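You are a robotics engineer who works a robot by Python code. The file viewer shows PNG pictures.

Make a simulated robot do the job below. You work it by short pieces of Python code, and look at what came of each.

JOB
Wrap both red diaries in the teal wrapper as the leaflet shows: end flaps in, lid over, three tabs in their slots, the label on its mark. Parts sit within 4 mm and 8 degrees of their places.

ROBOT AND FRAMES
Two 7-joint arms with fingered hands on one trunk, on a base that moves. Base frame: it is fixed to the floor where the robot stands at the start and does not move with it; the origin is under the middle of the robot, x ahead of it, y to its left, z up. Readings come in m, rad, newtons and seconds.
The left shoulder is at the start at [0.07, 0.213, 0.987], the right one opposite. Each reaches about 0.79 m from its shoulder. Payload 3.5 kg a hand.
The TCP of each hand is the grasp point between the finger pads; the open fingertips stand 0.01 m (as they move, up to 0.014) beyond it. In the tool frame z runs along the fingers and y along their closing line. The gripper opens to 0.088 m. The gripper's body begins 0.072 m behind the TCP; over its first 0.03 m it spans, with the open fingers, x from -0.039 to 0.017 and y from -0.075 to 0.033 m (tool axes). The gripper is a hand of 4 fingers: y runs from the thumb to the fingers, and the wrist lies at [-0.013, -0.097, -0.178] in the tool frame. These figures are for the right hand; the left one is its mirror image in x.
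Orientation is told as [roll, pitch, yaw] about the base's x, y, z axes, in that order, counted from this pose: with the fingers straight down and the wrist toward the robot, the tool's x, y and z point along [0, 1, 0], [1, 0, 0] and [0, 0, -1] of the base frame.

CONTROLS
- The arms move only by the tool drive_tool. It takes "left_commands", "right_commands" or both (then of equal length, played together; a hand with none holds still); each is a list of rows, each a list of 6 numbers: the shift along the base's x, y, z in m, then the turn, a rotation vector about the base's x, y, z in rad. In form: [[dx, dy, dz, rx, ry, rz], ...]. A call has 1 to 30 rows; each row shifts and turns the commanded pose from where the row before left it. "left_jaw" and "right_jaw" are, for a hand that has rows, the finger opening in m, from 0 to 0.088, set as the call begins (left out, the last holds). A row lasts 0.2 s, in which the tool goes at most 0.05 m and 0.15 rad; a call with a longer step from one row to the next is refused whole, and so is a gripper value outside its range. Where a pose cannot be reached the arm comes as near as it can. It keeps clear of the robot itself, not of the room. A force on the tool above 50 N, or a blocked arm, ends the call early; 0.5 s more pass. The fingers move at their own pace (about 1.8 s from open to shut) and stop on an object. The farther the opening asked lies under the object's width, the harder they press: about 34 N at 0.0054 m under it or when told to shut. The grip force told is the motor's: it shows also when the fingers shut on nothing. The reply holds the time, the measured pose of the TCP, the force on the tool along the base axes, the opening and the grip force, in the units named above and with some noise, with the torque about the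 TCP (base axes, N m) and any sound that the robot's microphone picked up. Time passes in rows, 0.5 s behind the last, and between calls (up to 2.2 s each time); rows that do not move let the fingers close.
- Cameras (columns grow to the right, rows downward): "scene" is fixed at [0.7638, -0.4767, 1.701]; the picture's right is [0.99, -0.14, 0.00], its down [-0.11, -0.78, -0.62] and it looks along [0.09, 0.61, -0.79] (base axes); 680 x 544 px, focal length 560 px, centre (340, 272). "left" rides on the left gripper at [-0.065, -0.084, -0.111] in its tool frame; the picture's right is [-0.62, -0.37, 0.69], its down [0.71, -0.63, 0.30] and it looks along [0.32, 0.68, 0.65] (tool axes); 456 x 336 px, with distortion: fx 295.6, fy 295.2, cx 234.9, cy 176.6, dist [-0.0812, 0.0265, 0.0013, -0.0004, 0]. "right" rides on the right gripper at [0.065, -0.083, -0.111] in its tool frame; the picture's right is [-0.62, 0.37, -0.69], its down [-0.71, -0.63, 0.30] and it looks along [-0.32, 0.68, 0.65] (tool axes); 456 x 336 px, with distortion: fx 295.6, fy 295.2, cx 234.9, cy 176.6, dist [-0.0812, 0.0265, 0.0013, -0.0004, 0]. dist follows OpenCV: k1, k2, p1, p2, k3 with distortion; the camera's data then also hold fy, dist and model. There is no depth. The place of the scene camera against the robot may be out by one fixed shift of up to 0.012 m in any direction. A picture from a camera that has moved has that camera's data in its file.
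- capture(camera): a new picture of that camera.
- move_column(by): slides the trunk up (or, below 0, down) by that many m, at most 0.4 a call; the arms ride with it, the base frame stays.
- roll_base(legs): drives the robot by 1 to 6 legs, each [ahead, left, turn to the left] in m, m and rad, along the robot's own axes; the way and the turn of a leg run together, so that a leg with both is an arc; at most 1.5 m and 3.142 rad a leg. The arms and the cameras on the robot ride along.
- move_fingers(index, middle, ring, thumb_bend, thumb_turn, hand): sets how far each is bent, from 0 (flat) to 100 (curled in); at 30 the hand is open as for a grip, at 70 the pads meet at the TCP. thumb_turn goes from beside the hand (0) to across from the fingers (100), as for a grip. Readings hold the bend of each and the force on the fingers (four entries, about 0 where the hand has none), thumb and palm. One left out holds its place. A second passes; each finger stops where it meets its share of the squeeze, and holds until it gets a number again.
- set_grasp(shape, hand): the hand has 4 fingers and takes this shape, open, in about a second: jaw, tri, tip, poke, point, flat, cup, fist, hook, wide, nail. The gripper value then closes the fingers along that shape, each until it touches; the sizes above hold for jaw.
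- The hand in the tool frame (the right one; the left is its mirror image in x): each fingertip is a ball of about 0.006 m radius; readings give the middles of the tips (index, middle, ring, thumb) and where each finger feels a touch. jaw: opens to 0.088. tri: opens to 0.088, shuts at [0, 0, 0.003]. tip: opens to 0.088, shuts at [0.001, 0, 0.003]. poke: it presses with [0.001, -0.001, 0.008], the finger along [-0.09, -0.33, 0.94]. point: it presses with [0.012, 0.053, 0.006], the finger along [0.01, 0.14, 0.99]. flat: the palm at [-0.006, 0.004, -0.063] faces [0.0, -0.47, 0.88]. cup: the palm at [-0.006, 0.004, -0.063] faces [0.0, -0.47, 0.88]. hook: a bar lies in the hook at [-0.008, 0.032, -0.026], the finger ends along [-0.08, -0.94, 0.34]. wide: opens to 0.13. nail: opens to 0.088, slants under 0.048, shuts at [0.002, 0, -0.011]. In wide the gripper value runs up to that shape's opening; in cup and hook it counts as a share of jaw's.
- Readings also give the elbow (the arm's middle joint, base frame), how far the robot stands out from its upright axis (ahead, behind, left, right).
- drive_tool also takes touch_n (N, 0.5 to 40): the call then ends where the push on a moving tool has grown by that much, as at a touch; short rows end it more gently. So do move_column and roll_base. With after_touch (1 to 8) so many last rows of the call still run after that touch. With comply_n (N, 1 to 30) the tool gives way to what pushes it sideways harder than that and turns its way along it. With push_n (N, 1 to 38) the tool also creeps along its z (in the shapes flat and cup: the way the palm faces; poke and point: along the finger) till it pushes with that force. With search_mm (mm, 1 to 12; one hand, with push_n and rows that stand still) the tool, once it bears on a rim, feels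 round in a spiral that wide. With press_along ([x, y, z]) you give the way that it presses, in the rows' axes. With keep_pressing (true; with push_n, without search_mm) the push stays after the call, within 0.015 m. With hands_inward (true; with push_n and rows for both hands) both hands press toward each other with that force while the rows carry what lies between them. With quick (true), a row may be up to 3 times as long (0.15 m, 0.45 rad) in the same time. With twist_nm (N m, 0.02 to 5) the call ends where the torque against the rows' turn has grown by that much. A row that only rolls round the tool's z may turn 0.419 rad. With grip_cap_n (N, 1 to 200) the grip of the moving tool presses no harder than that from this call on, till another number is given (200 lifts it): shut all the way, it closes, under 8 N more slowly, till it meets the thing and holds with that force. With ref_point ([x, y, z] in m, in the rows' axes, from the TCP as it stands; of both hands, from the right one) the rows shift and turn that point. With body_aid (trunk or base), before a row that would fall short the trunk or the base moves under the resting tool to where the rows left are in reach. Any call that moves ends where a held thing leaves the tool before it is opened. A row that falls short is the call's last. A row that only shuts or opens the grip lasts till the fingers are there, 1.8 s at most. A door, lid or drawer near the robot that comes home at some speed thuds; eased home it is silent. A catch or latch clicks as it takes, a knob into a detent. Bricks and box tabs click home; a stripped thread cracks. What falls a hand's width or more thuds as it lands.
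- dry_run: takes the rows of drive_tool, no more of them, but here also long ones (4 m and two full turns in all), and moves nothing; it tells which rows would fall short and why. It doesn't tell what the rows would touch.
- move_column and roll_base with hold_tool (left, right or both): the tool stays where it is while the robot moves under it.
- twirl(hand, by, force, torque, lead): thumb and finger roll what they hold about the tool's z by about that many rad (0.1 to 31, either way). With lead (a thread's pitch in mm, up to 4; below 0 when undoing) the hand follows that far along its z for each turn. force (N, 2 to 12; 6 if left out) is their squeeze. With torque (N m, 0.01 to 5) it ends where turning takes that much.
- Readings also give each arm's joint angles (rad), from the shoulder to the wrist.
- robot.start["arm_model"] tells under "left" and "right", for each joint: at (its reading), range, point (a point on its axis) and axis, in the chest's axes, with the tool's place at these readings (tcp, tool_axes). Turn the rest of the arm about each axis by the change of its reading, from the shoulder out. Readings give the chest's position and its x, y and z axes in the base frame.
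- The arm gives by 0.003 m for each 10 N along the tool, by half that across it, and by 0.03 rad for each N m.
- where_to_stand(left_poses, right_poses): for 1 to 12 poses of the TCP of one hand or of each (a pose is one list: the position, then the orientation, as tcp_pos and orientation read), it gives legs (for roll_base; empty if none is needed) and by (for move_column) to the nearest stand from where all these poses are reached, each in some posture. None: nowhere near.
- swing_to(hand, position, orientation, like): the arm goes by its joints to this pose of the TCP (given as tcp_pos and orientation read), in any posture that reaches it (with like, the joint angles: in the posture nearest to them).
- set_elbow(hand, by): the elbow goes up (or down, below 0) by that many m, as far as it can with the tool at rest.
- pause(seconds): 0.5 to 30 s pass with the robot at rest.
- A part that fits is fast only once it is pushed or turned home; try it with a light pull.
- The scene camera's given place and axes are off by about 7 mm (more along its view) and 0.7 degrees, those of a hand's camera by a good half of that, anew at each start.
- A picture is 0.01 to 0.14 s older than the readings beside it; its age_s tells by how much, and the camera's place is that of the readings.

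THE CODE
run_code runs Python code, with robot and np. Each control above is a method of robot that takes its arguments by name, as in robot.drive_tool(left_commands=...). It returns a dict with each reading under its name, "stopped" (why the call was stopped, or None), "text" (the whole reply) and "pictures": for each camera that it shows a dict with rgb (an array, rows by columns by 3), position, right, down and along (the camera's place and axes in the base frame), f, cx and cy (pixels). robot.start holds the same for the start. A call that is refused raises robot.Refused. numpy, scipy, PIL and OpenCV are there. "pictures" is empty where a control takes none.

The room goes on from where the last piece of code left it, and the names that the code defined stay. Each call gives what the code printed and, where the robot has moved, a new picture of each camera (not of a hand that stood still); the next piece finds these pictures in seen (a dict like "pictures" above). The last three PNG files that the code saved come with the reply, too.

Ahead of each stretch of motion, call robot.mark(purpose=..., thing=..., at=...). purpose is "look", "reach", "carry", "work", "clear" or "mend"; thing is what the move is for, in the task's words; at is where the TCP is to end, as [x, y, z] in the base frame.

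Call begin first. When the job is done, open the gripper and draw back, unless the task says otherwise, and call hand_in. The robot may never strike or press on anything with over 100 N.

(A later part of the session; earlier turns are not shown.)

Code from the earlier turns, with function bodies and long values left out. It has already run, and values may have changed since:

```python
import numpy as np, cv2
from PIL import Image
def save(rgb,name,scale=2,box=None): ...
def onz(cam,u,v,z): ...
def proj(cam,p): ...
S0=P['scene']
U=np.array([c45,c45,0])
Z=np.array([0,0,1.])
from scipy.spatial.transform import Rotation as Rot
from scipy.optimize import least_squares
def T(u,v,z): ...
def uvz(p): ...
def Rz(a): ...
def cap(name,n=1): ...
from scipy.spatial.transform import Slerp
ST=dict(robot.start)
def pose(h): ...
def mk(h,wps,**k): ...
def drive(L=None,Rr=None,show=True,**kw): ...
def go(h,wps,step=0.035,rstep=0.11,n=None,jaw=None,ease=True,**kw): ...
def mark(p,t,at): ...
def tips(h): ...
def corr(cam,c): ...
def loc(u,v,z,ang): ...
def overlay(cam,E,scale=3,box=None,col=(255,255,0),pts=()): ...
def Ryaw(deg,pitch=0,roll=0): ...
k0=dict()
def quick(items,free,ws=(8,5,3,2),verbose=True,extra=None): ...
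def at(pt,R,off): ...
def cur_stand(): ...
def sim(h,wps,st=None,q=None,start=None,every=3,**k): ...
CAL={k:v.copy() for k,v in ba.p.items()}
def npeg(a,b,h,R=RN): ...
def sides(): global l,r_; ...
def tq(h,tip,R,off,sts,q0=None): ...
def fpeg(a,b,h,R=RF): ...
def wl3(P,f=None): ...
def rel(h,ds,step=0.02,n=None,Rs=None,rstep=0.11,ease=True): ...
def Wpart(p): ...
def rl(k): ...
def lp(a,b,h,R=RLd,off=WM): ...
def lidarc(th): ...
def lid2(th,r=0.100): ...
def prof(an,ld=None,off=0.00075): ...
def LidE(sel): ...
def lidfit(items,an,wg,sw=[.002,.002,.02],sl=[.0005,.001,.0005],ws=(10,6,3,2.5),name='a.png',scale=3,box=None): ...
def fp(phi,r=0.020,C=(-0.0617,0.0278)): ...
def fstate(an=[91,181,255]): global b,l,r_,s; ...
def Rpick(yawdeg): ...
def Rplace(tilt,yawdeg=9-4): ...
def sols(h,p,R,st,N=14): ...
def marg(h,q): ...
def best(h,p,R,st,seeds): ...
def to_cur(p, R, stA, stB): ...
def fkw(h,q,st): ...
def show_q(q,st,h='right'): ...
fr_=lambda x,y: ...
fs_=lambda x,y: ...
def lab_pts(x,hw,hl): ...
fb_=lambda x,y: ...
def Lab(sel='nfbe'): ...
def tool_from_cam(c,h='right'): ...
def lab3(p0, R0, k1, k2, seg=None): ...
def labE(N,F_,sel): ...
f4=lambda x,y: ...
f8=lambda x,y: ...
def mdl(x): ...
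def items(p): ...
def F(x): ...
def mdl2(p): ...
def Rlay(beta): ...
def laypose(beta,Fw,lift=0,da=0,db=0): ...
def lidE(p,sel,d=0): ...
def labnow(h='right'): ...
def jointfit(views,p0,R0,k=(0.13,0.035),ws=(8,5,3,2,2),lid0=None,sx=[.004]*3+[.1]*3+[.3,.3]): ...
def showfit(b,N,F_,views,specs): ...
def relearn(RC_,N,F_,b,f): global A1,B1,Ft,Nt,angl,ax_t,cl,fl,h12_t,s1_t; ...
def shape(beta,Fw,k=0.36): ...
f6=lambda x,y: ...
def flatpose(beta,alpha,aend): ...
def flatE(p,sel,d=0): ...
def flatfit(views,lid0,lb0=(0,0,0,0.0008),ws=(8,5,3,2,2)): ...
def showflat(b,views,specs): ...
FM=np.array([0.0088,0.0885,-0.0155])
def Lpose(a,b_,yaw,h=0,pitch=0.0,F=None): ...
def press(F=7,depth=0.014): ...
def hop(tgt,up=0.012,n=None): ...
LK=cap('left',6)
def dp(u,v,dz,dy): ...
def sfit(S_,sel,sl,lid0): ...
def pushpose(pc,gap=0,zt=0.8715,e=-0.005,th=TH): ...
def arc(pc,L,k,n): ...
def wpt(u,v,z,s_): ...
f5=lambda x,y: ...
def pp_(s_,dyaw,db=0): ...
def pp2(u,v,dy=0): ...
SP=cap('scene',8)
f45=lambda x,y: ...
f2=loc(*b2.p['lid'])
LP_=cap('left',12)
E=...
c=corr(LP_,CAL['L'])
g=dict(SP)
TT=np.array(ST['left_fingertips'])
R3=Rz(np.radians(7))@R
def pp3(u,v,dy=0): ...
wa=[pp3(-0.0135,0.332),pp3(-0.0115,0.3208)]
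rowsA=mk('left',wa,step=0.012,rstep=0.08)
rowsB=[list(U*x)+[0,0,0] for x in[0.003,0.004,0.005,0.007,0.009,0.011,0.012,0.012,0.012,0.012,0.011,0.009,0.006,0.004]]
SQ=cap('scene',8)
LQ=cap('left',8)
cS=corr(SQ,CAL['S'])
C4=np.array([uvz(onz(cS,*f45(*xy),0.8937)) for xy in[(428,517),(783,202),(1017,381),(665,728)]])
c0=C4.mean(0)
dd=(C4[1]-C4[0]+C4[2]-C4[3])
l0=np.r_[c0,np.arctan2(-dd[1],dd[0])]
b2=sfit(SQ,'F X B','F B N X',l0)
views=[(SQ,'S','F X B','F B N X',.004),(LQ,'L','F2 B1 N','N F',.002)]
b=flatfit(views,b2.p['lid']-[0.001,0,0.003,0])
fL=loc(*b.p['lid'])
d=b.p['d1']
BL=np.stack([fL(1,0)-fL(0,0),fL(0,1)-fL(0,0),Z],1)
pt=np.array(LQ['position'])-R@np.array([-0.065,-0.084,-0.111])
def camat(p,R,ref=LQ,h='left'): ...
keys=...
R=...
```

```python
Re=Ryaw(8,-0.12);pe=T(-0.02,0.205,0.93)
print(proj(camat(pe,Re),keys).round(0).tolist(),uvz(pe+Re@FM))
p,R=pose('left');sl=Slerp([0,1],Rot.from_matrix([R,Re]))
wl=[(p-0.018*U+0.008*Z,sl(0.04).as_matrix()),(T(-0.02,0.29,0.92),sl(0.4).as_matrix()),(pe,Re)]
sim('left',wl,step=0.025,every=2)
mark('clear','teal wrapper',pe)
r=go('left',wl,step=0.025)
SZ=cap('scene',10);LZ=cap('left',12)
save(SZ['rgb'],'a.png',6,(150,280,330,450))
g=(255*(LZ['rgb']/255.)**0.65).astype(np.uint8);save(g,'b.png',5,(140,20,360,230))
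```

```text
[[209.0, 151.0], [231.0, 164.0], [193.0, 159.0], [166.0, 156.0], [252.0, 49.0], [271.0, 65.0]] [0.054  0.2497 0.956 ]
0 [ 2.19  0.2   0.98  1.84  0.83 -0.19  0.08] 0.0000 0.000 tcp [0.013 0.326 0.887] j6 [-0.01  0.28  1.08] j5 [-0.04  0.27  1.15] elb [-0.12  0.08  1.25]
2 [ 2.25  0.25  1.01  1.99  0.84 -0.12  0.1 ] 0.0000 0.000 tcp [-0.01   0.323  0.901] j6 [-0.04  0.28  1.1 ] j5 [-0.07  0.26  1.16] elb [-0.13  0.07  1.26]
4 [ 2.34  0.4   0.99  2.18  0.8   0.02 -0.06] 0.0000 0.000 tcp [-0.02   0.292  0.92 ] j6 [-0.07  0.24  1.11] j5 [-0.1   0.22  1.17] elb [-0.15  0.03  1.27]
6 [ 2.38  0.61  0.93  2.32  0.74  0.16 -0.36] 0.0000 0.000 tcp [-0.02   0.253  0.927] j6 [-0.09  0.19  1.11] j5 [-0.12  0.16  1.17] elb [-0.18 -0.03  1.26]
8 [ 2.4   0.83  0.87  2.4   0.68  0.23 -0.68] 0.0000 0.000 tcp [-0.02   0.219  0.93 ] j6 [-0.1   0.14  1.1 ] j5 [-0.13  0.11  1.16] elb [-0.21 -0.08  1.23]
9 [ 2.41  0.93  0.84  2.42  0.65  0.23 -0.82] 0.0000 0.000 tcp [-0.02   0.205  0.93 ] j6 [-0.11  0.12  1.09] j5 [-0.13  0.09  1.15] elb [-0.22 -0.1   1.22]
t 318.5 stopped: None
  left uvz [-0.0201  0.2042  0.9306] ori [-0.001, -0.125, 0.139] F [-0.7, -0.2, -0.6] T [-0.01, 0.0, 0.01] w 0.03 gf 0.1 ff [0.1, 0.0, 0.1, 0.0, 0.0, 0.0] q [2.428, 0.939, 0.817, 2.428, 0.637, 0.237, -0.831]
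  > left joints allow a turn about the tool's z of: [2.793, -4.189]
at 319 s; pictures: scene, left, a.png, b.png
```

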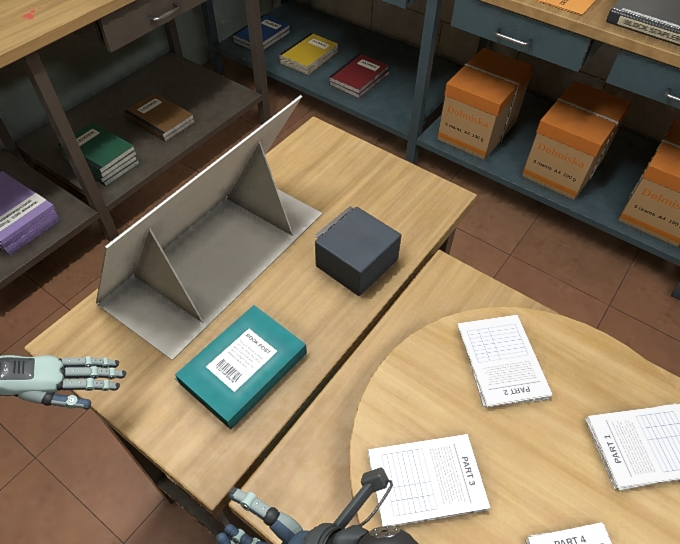

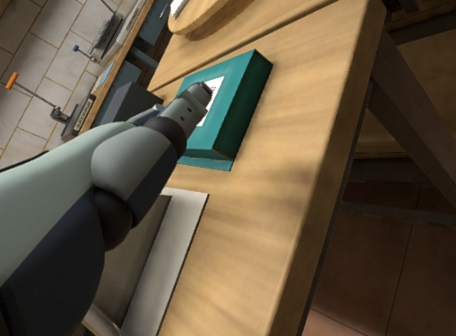

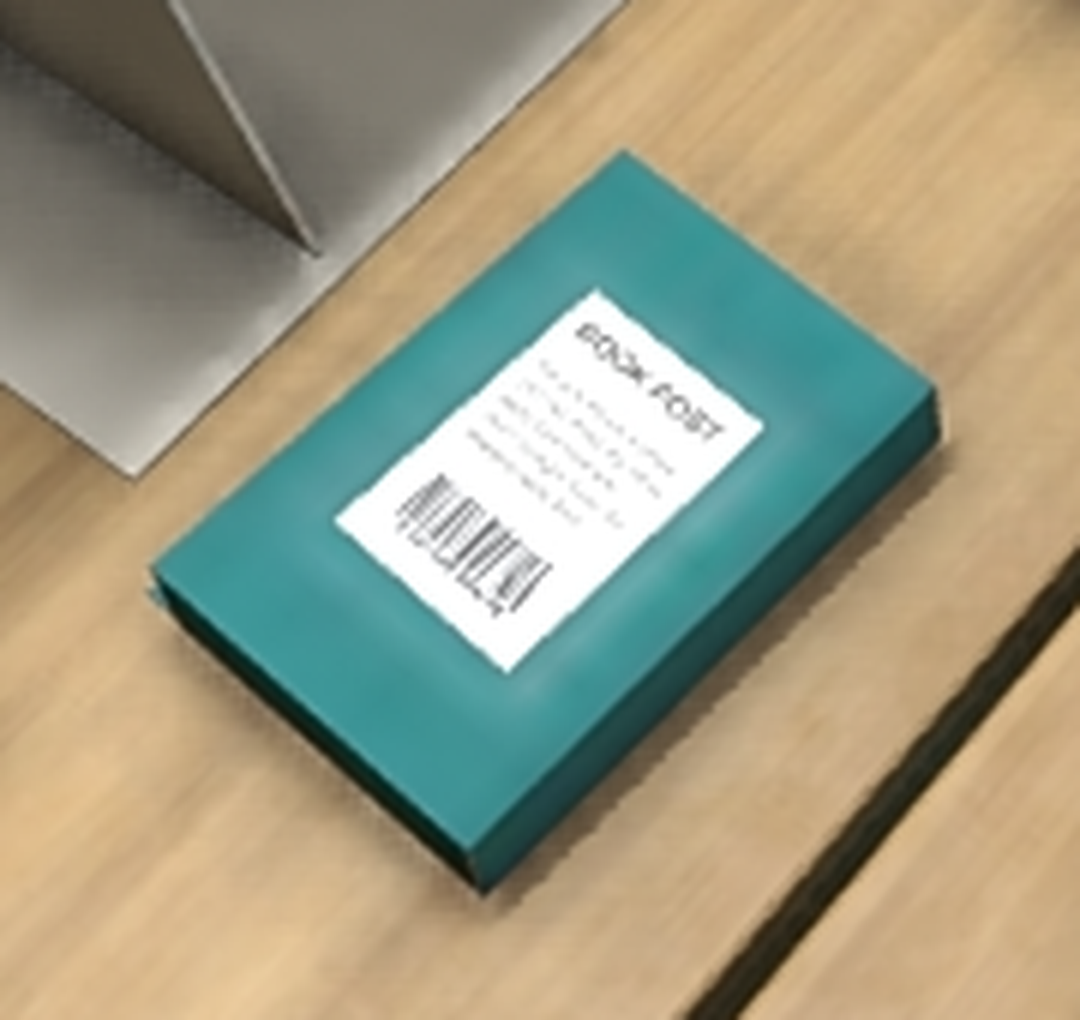

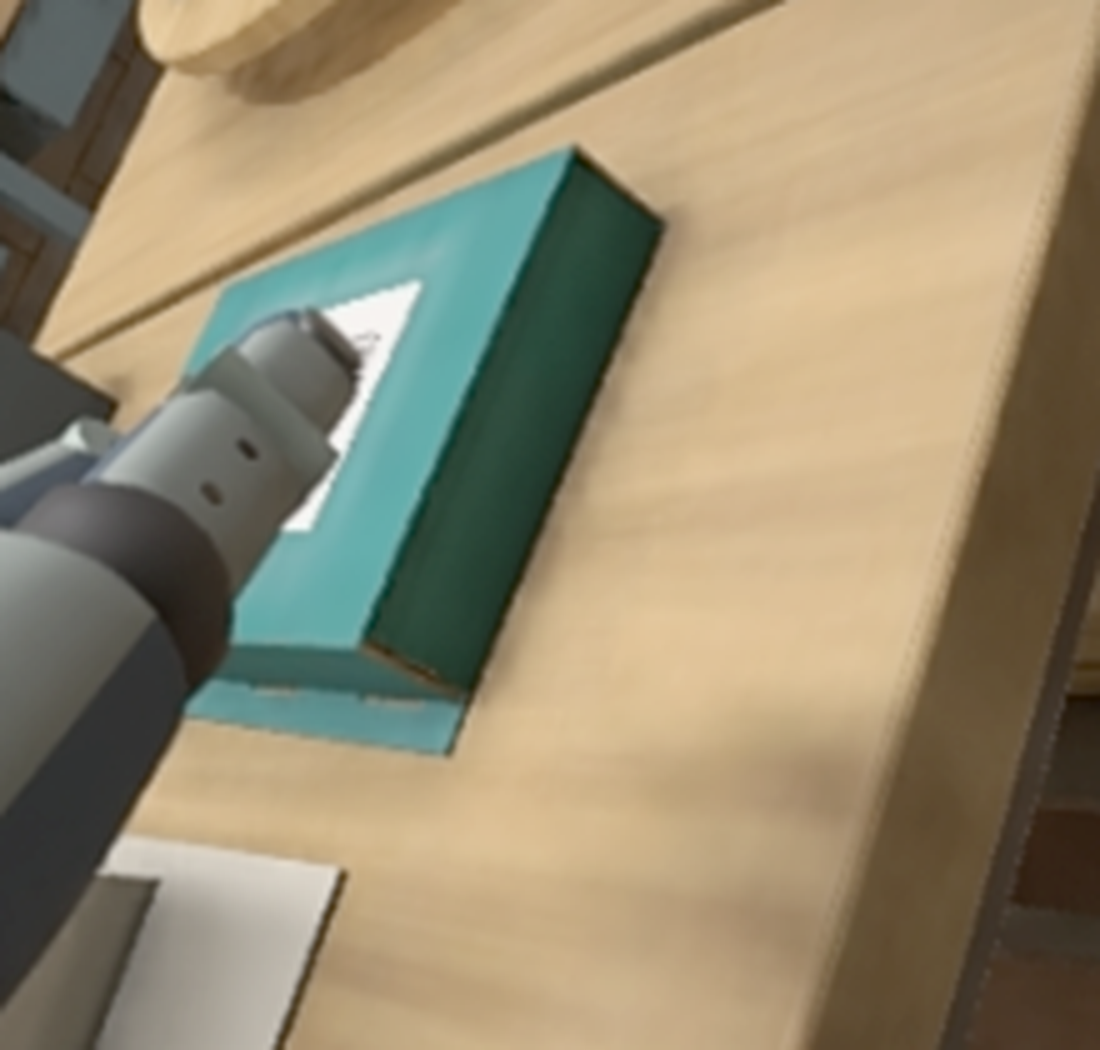

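```python
def closefit(c,cn,lid0,keys,extra=None):
    def Ed(p,sel):
        w=p['lid'];f=loc(*w);ha,hb=0.0884,0.0614;H=p['H'][0];fb=p['fb'][0];st=p['st'][0]
        D=dict(F=(f(-ha,-hb),f(ha,-hb)),Fn=(f(-ha,-hb),f(0.0,-hb)),B=(f(-ha,hb),f(ha,hb)),N=(f(-ha,-hb),f(-ha,hb)),
               S=(f(-ha,st,-H),f(ha,st,-H)),Sn=(f(-ha,st,-H),f(0.02,st,-H)),SN=(f(-ha,st,-H),f(-ha,-0.064,-H)),
               P=(f(-ha,-hb,-0.002),f(-ha,fb,-H+0.003)),W=(f(-ha,hb,-0.001),f(-ha,hb,-H)))
        return [D[k] for k in sel.split()]
    items=[(c,cn,lambda p:Ed(p,keys),k0)]+([(c,cn,lambda p:flatE(p,extra),k0)] if extra else [])
    b=quick(items,dict(lid=(lid0,[.004,.004,.003,.03]),H=([0.0298],[.003]),fb=([-0.0614],[.004]),st=([-0.0755],[.0003]),lb=([0.0004,0.0005,-0.0097,0.0008],[1e-4]*4),ls=([0.048,0.0335],[1e-4]*2)),ws=(4,3,2,1.5),verbose=False)
    print('lid',b.p['lid'].round(4),'H',b.p['H'].round(4),'flap foot',b.p['fb'].round(4),b.p['st'].round(4));return b,Ed(b.p,'F B N S SN P W')
bz,Ez=closefit(LZ,'L',b.p['lid']+[0,0.0007,-0.0016,0],'Fn B N Sn SN P W')
fz=loc(*bz.p['lid']);H=bz.p['H'][0]
slots=[]
for a0 in(-0.058,0,0.058):
    q4=[fz(a0+sa*0.0145,bb_,-H) for sa,bb_ in[(-1,-0.0655),(1,-0.0655),(1,-0.0605),(-1,-0.0605)]];slots+=[(q4[i],q4[(i+1)%4]) for i in range(4)]
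g=dict(LZ);g['rgb']=(255*(LZ['rgb']/255.)**0.6).astype(np.uint8)
Image.fromarray(overlay(corr(g,CAL['L']),Ez,14,(172,125,252,185))).save('a.png');save(g['rgb'],'b.png',14,(172,125,252,185))
g=dict(LK);g['rgb']=(255*(LK['rgb']/255.)**0.6).astype(np.uint8);save(g['rgb'],'c.png',7,(120,160,300,290))
bk,Ek=closefit(LK,'L',[0.0535,0.3350,0.8895,0.156],'F N S SN P W')
```

```text
lid [ 0.2037  0.3406  0.8873 -0.0845] H [0.0261] flap foot [-0.0632] [-0.0754]
lid [0.0554 0.3357 0.8896 0.1623] H [0.0273] flap foot [-0.0601] [-0.0751]
at 319 s; pictures: a.png, b.png, c.png
```

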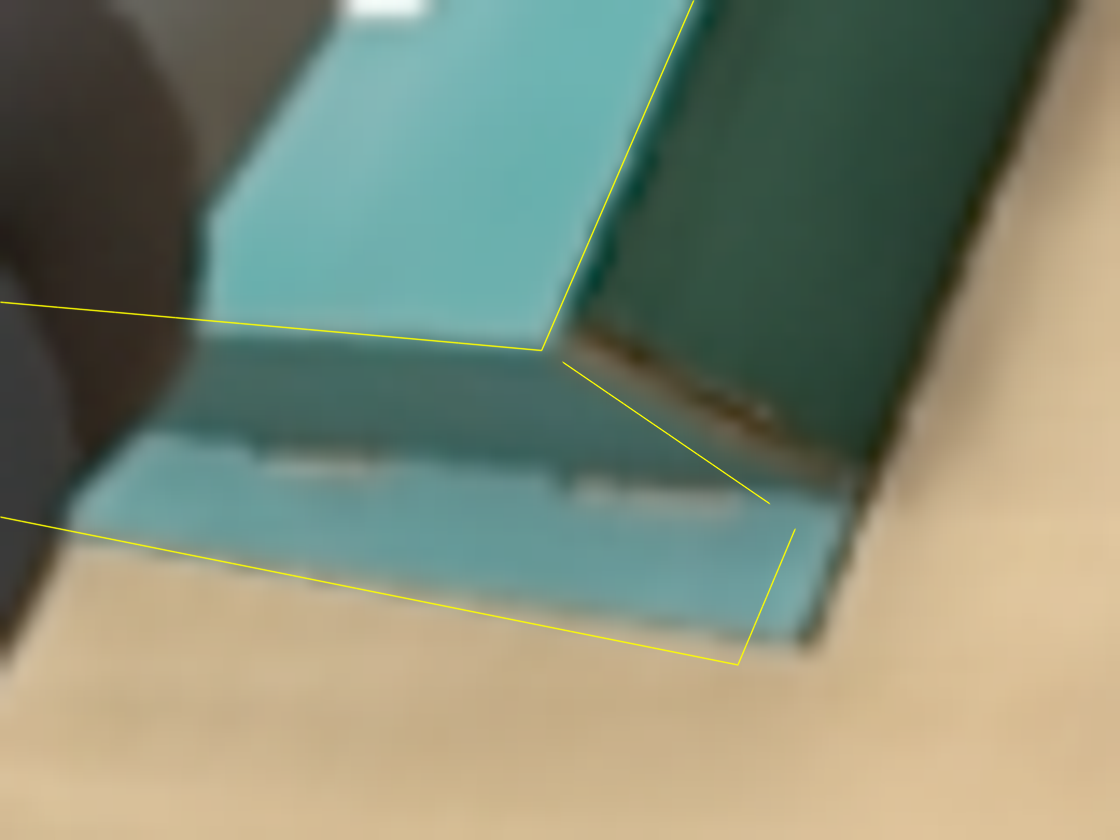

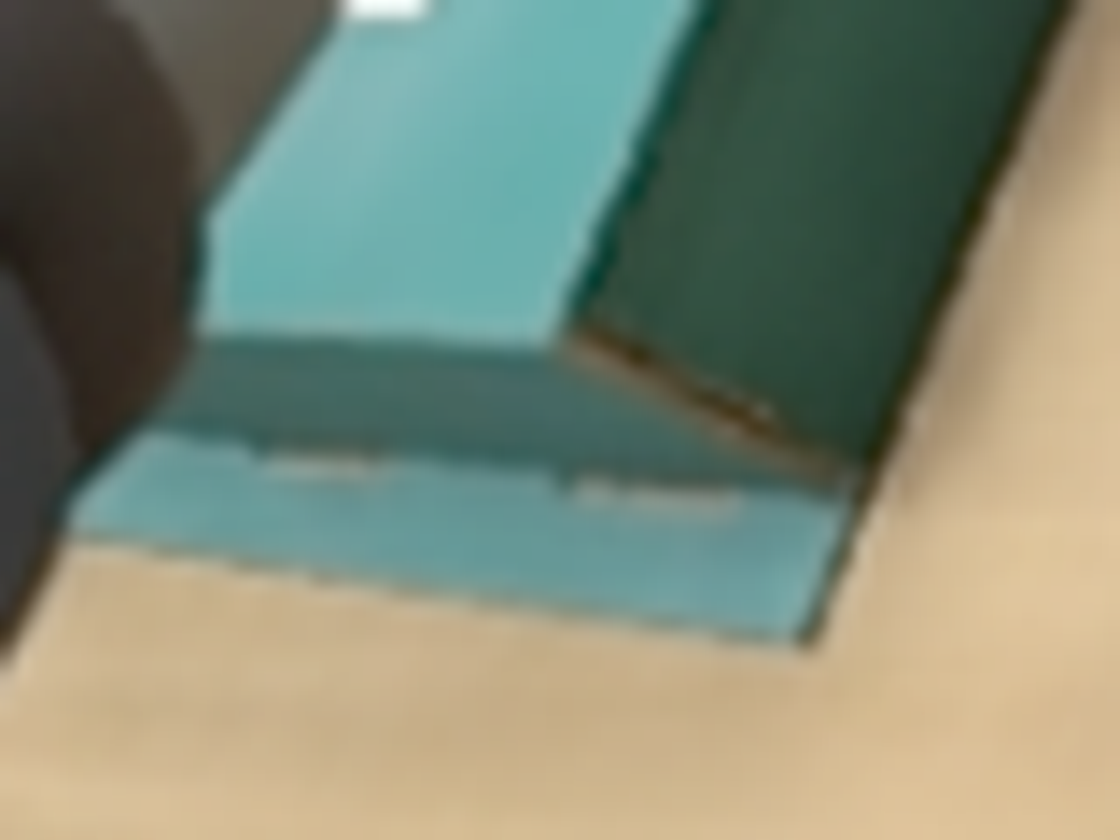

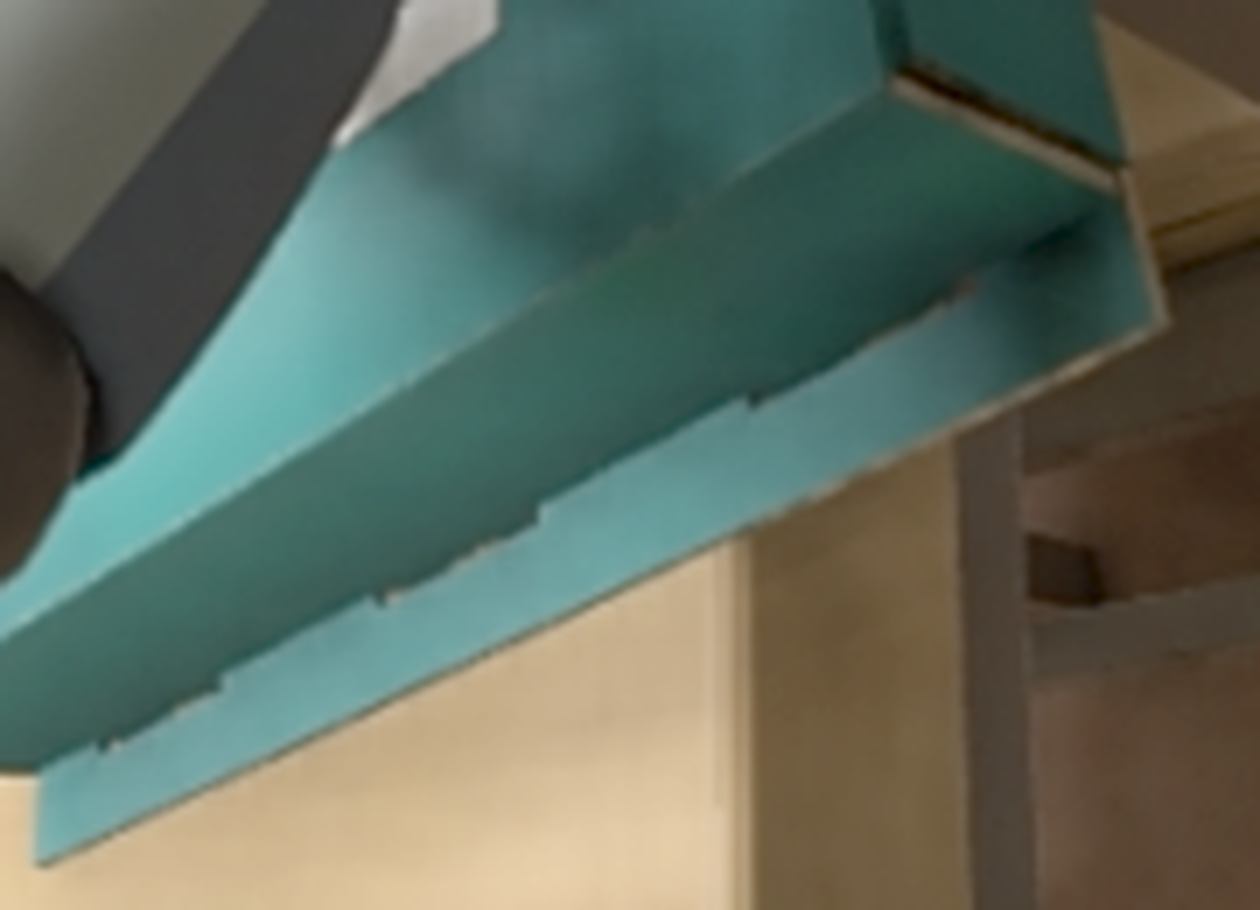

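```python
def ptfit(c,obs,lid0):
    c=corr(c,CAL['L'])
    def pts(x):
        f=loc(*x[:4]);H,fb,st,Hb=x[4:8];ha,hb=0.0884,0.0614
        g=lambda a,b_:f(0.0004+a-0.0097*b_,0.0005+b_+0.0097*a,0.0008)
        return dict(nf=f(-ha,-hb),nb=f(-ha,hb),fbk=f(ha,hb),foot=f(-ha,fb,-H),strip=f(-ha,st,-H),stripF=f(ha,st,-H),footF=f(ha,fb,-H),nbb=f(-ha,hb,-Hb),l1=g(-0.048,0.0335),l2=g(-0.048,-0.0335),stripM=f(x[8],st,-H))
    def F(x):
        P_=pts(x);return np.r_[np.concatenate([proj(c,P_[k])[0]-np.array(v) for k,v in obs.items()]),(x[:3]-lid0[:3])*100,(x[8]-0.03)*1]
    o=least_squares(F,np.r_[lid0,0.03,-0.0614,-0.0755,0.0315,0.03]);print(o.x.round(4),o.fun.round(1));return o
z14=lambda x,y:((x+.5)/14-.5+172,(y+.5)/14-.5+125);z5=lambda x,y:((x+.5)/5-.5+140,(y+.5)/5-.5+20)
k7=lambda x,y:((x+.5)/7-.5+120,(y+.5)/7-.5+160);k4=lambda x,y:((x+.5)/4-.5+90,(y+.5)/4-.5+20)
oz=ptfit(LZ,dict(nf=z14(562,352),foot=z14(835,498),strip=z14(800,638),stripM=z14(75,535),nb=z5(575,147),nbb=z5(665,222),fbk=z5(222,288),l1=z5(421,281),l2=z5(310,532)),np.array([0.2013,0.3384,0.8895,-0.0665]))
ok=ptfit(LK,dict(nf=k7(888,92),foot=k7(1110,192),strip=k7(1158,322),stripF=k7(42,862),footF=k7(40,772),nb=k4(527,60),nbb=k4(640,152),l2=k4(404,573)),np.array([0.0535,0.335,0.8895,0.156]))
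bs=sfit(SZ,'F X B','F B N X',b2.p['lid'])
# everything else, against the first picture
dif=np.abs(SZ['rgb'].astype(float)/SZ['rgb'].mean()-S0['rgb'].astype(float)/S0['rgb'].mean()).mean(2)
Image.fromarray(np.hstack([np.asarray(S0['rgb']).astype(np.uint8),SZ['rgb']])).save('a.png');save(np.clip(dif*300,0,255),'b.png',1.5)
```

```text
[ 0.2027  0.3383  0.8872 -0.0589  0.0275 -0.061  -0.072   0.0297  0.0426] [-0.1 -0.1  0.7  0.3 -0.7 -0.2  0.  -0.1 -0.3 -0.7 -0.2  0.2 -0.  -0.2  0.3  0.3  0.3  0.4  0.1 -0.  -0.2  0. ]
[ 0.0565  0.3365  0.8882  0.157   0.0289 -0.0611 -0.0732  0.0319  0.03  ] [-0.2 -0.9  1.3  0.1 -1.   0.2 -0.6  0.   0.3 -0.5 -0.3 -0.5 -0.2  0.3  0.7  1.4  0.3  0.1 -0.1  0. ]
lid [ 0.2004  0.3402  0.8937 -0.0651] [0.0882 0.0613] label [ 0.0006  0.0005 -0.0096  0.0008] [0.0479 0.0336]
at 319 s; pictures: a.png, b.png
```

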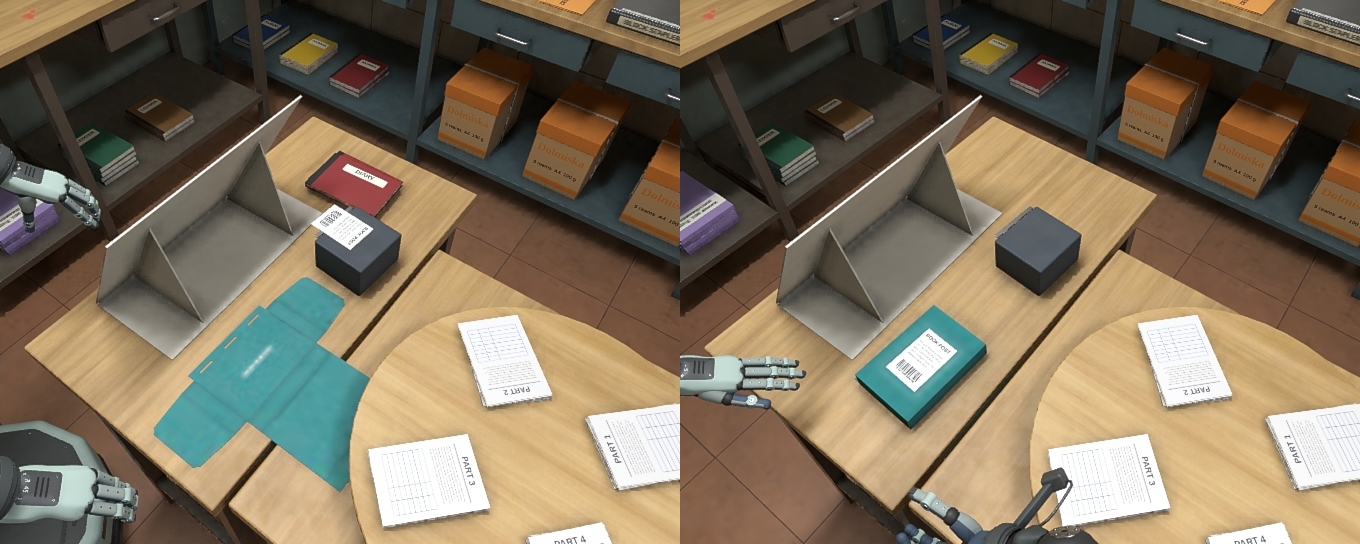

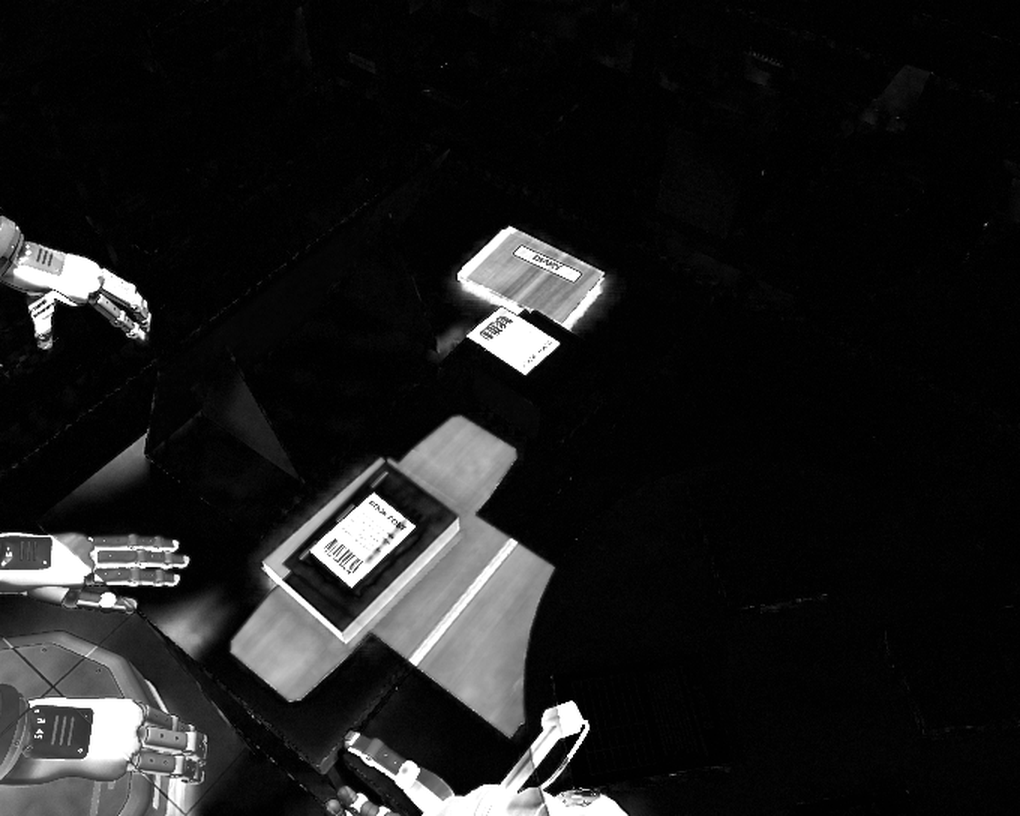

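Request:
hand_in()

```text
Handed in.
```

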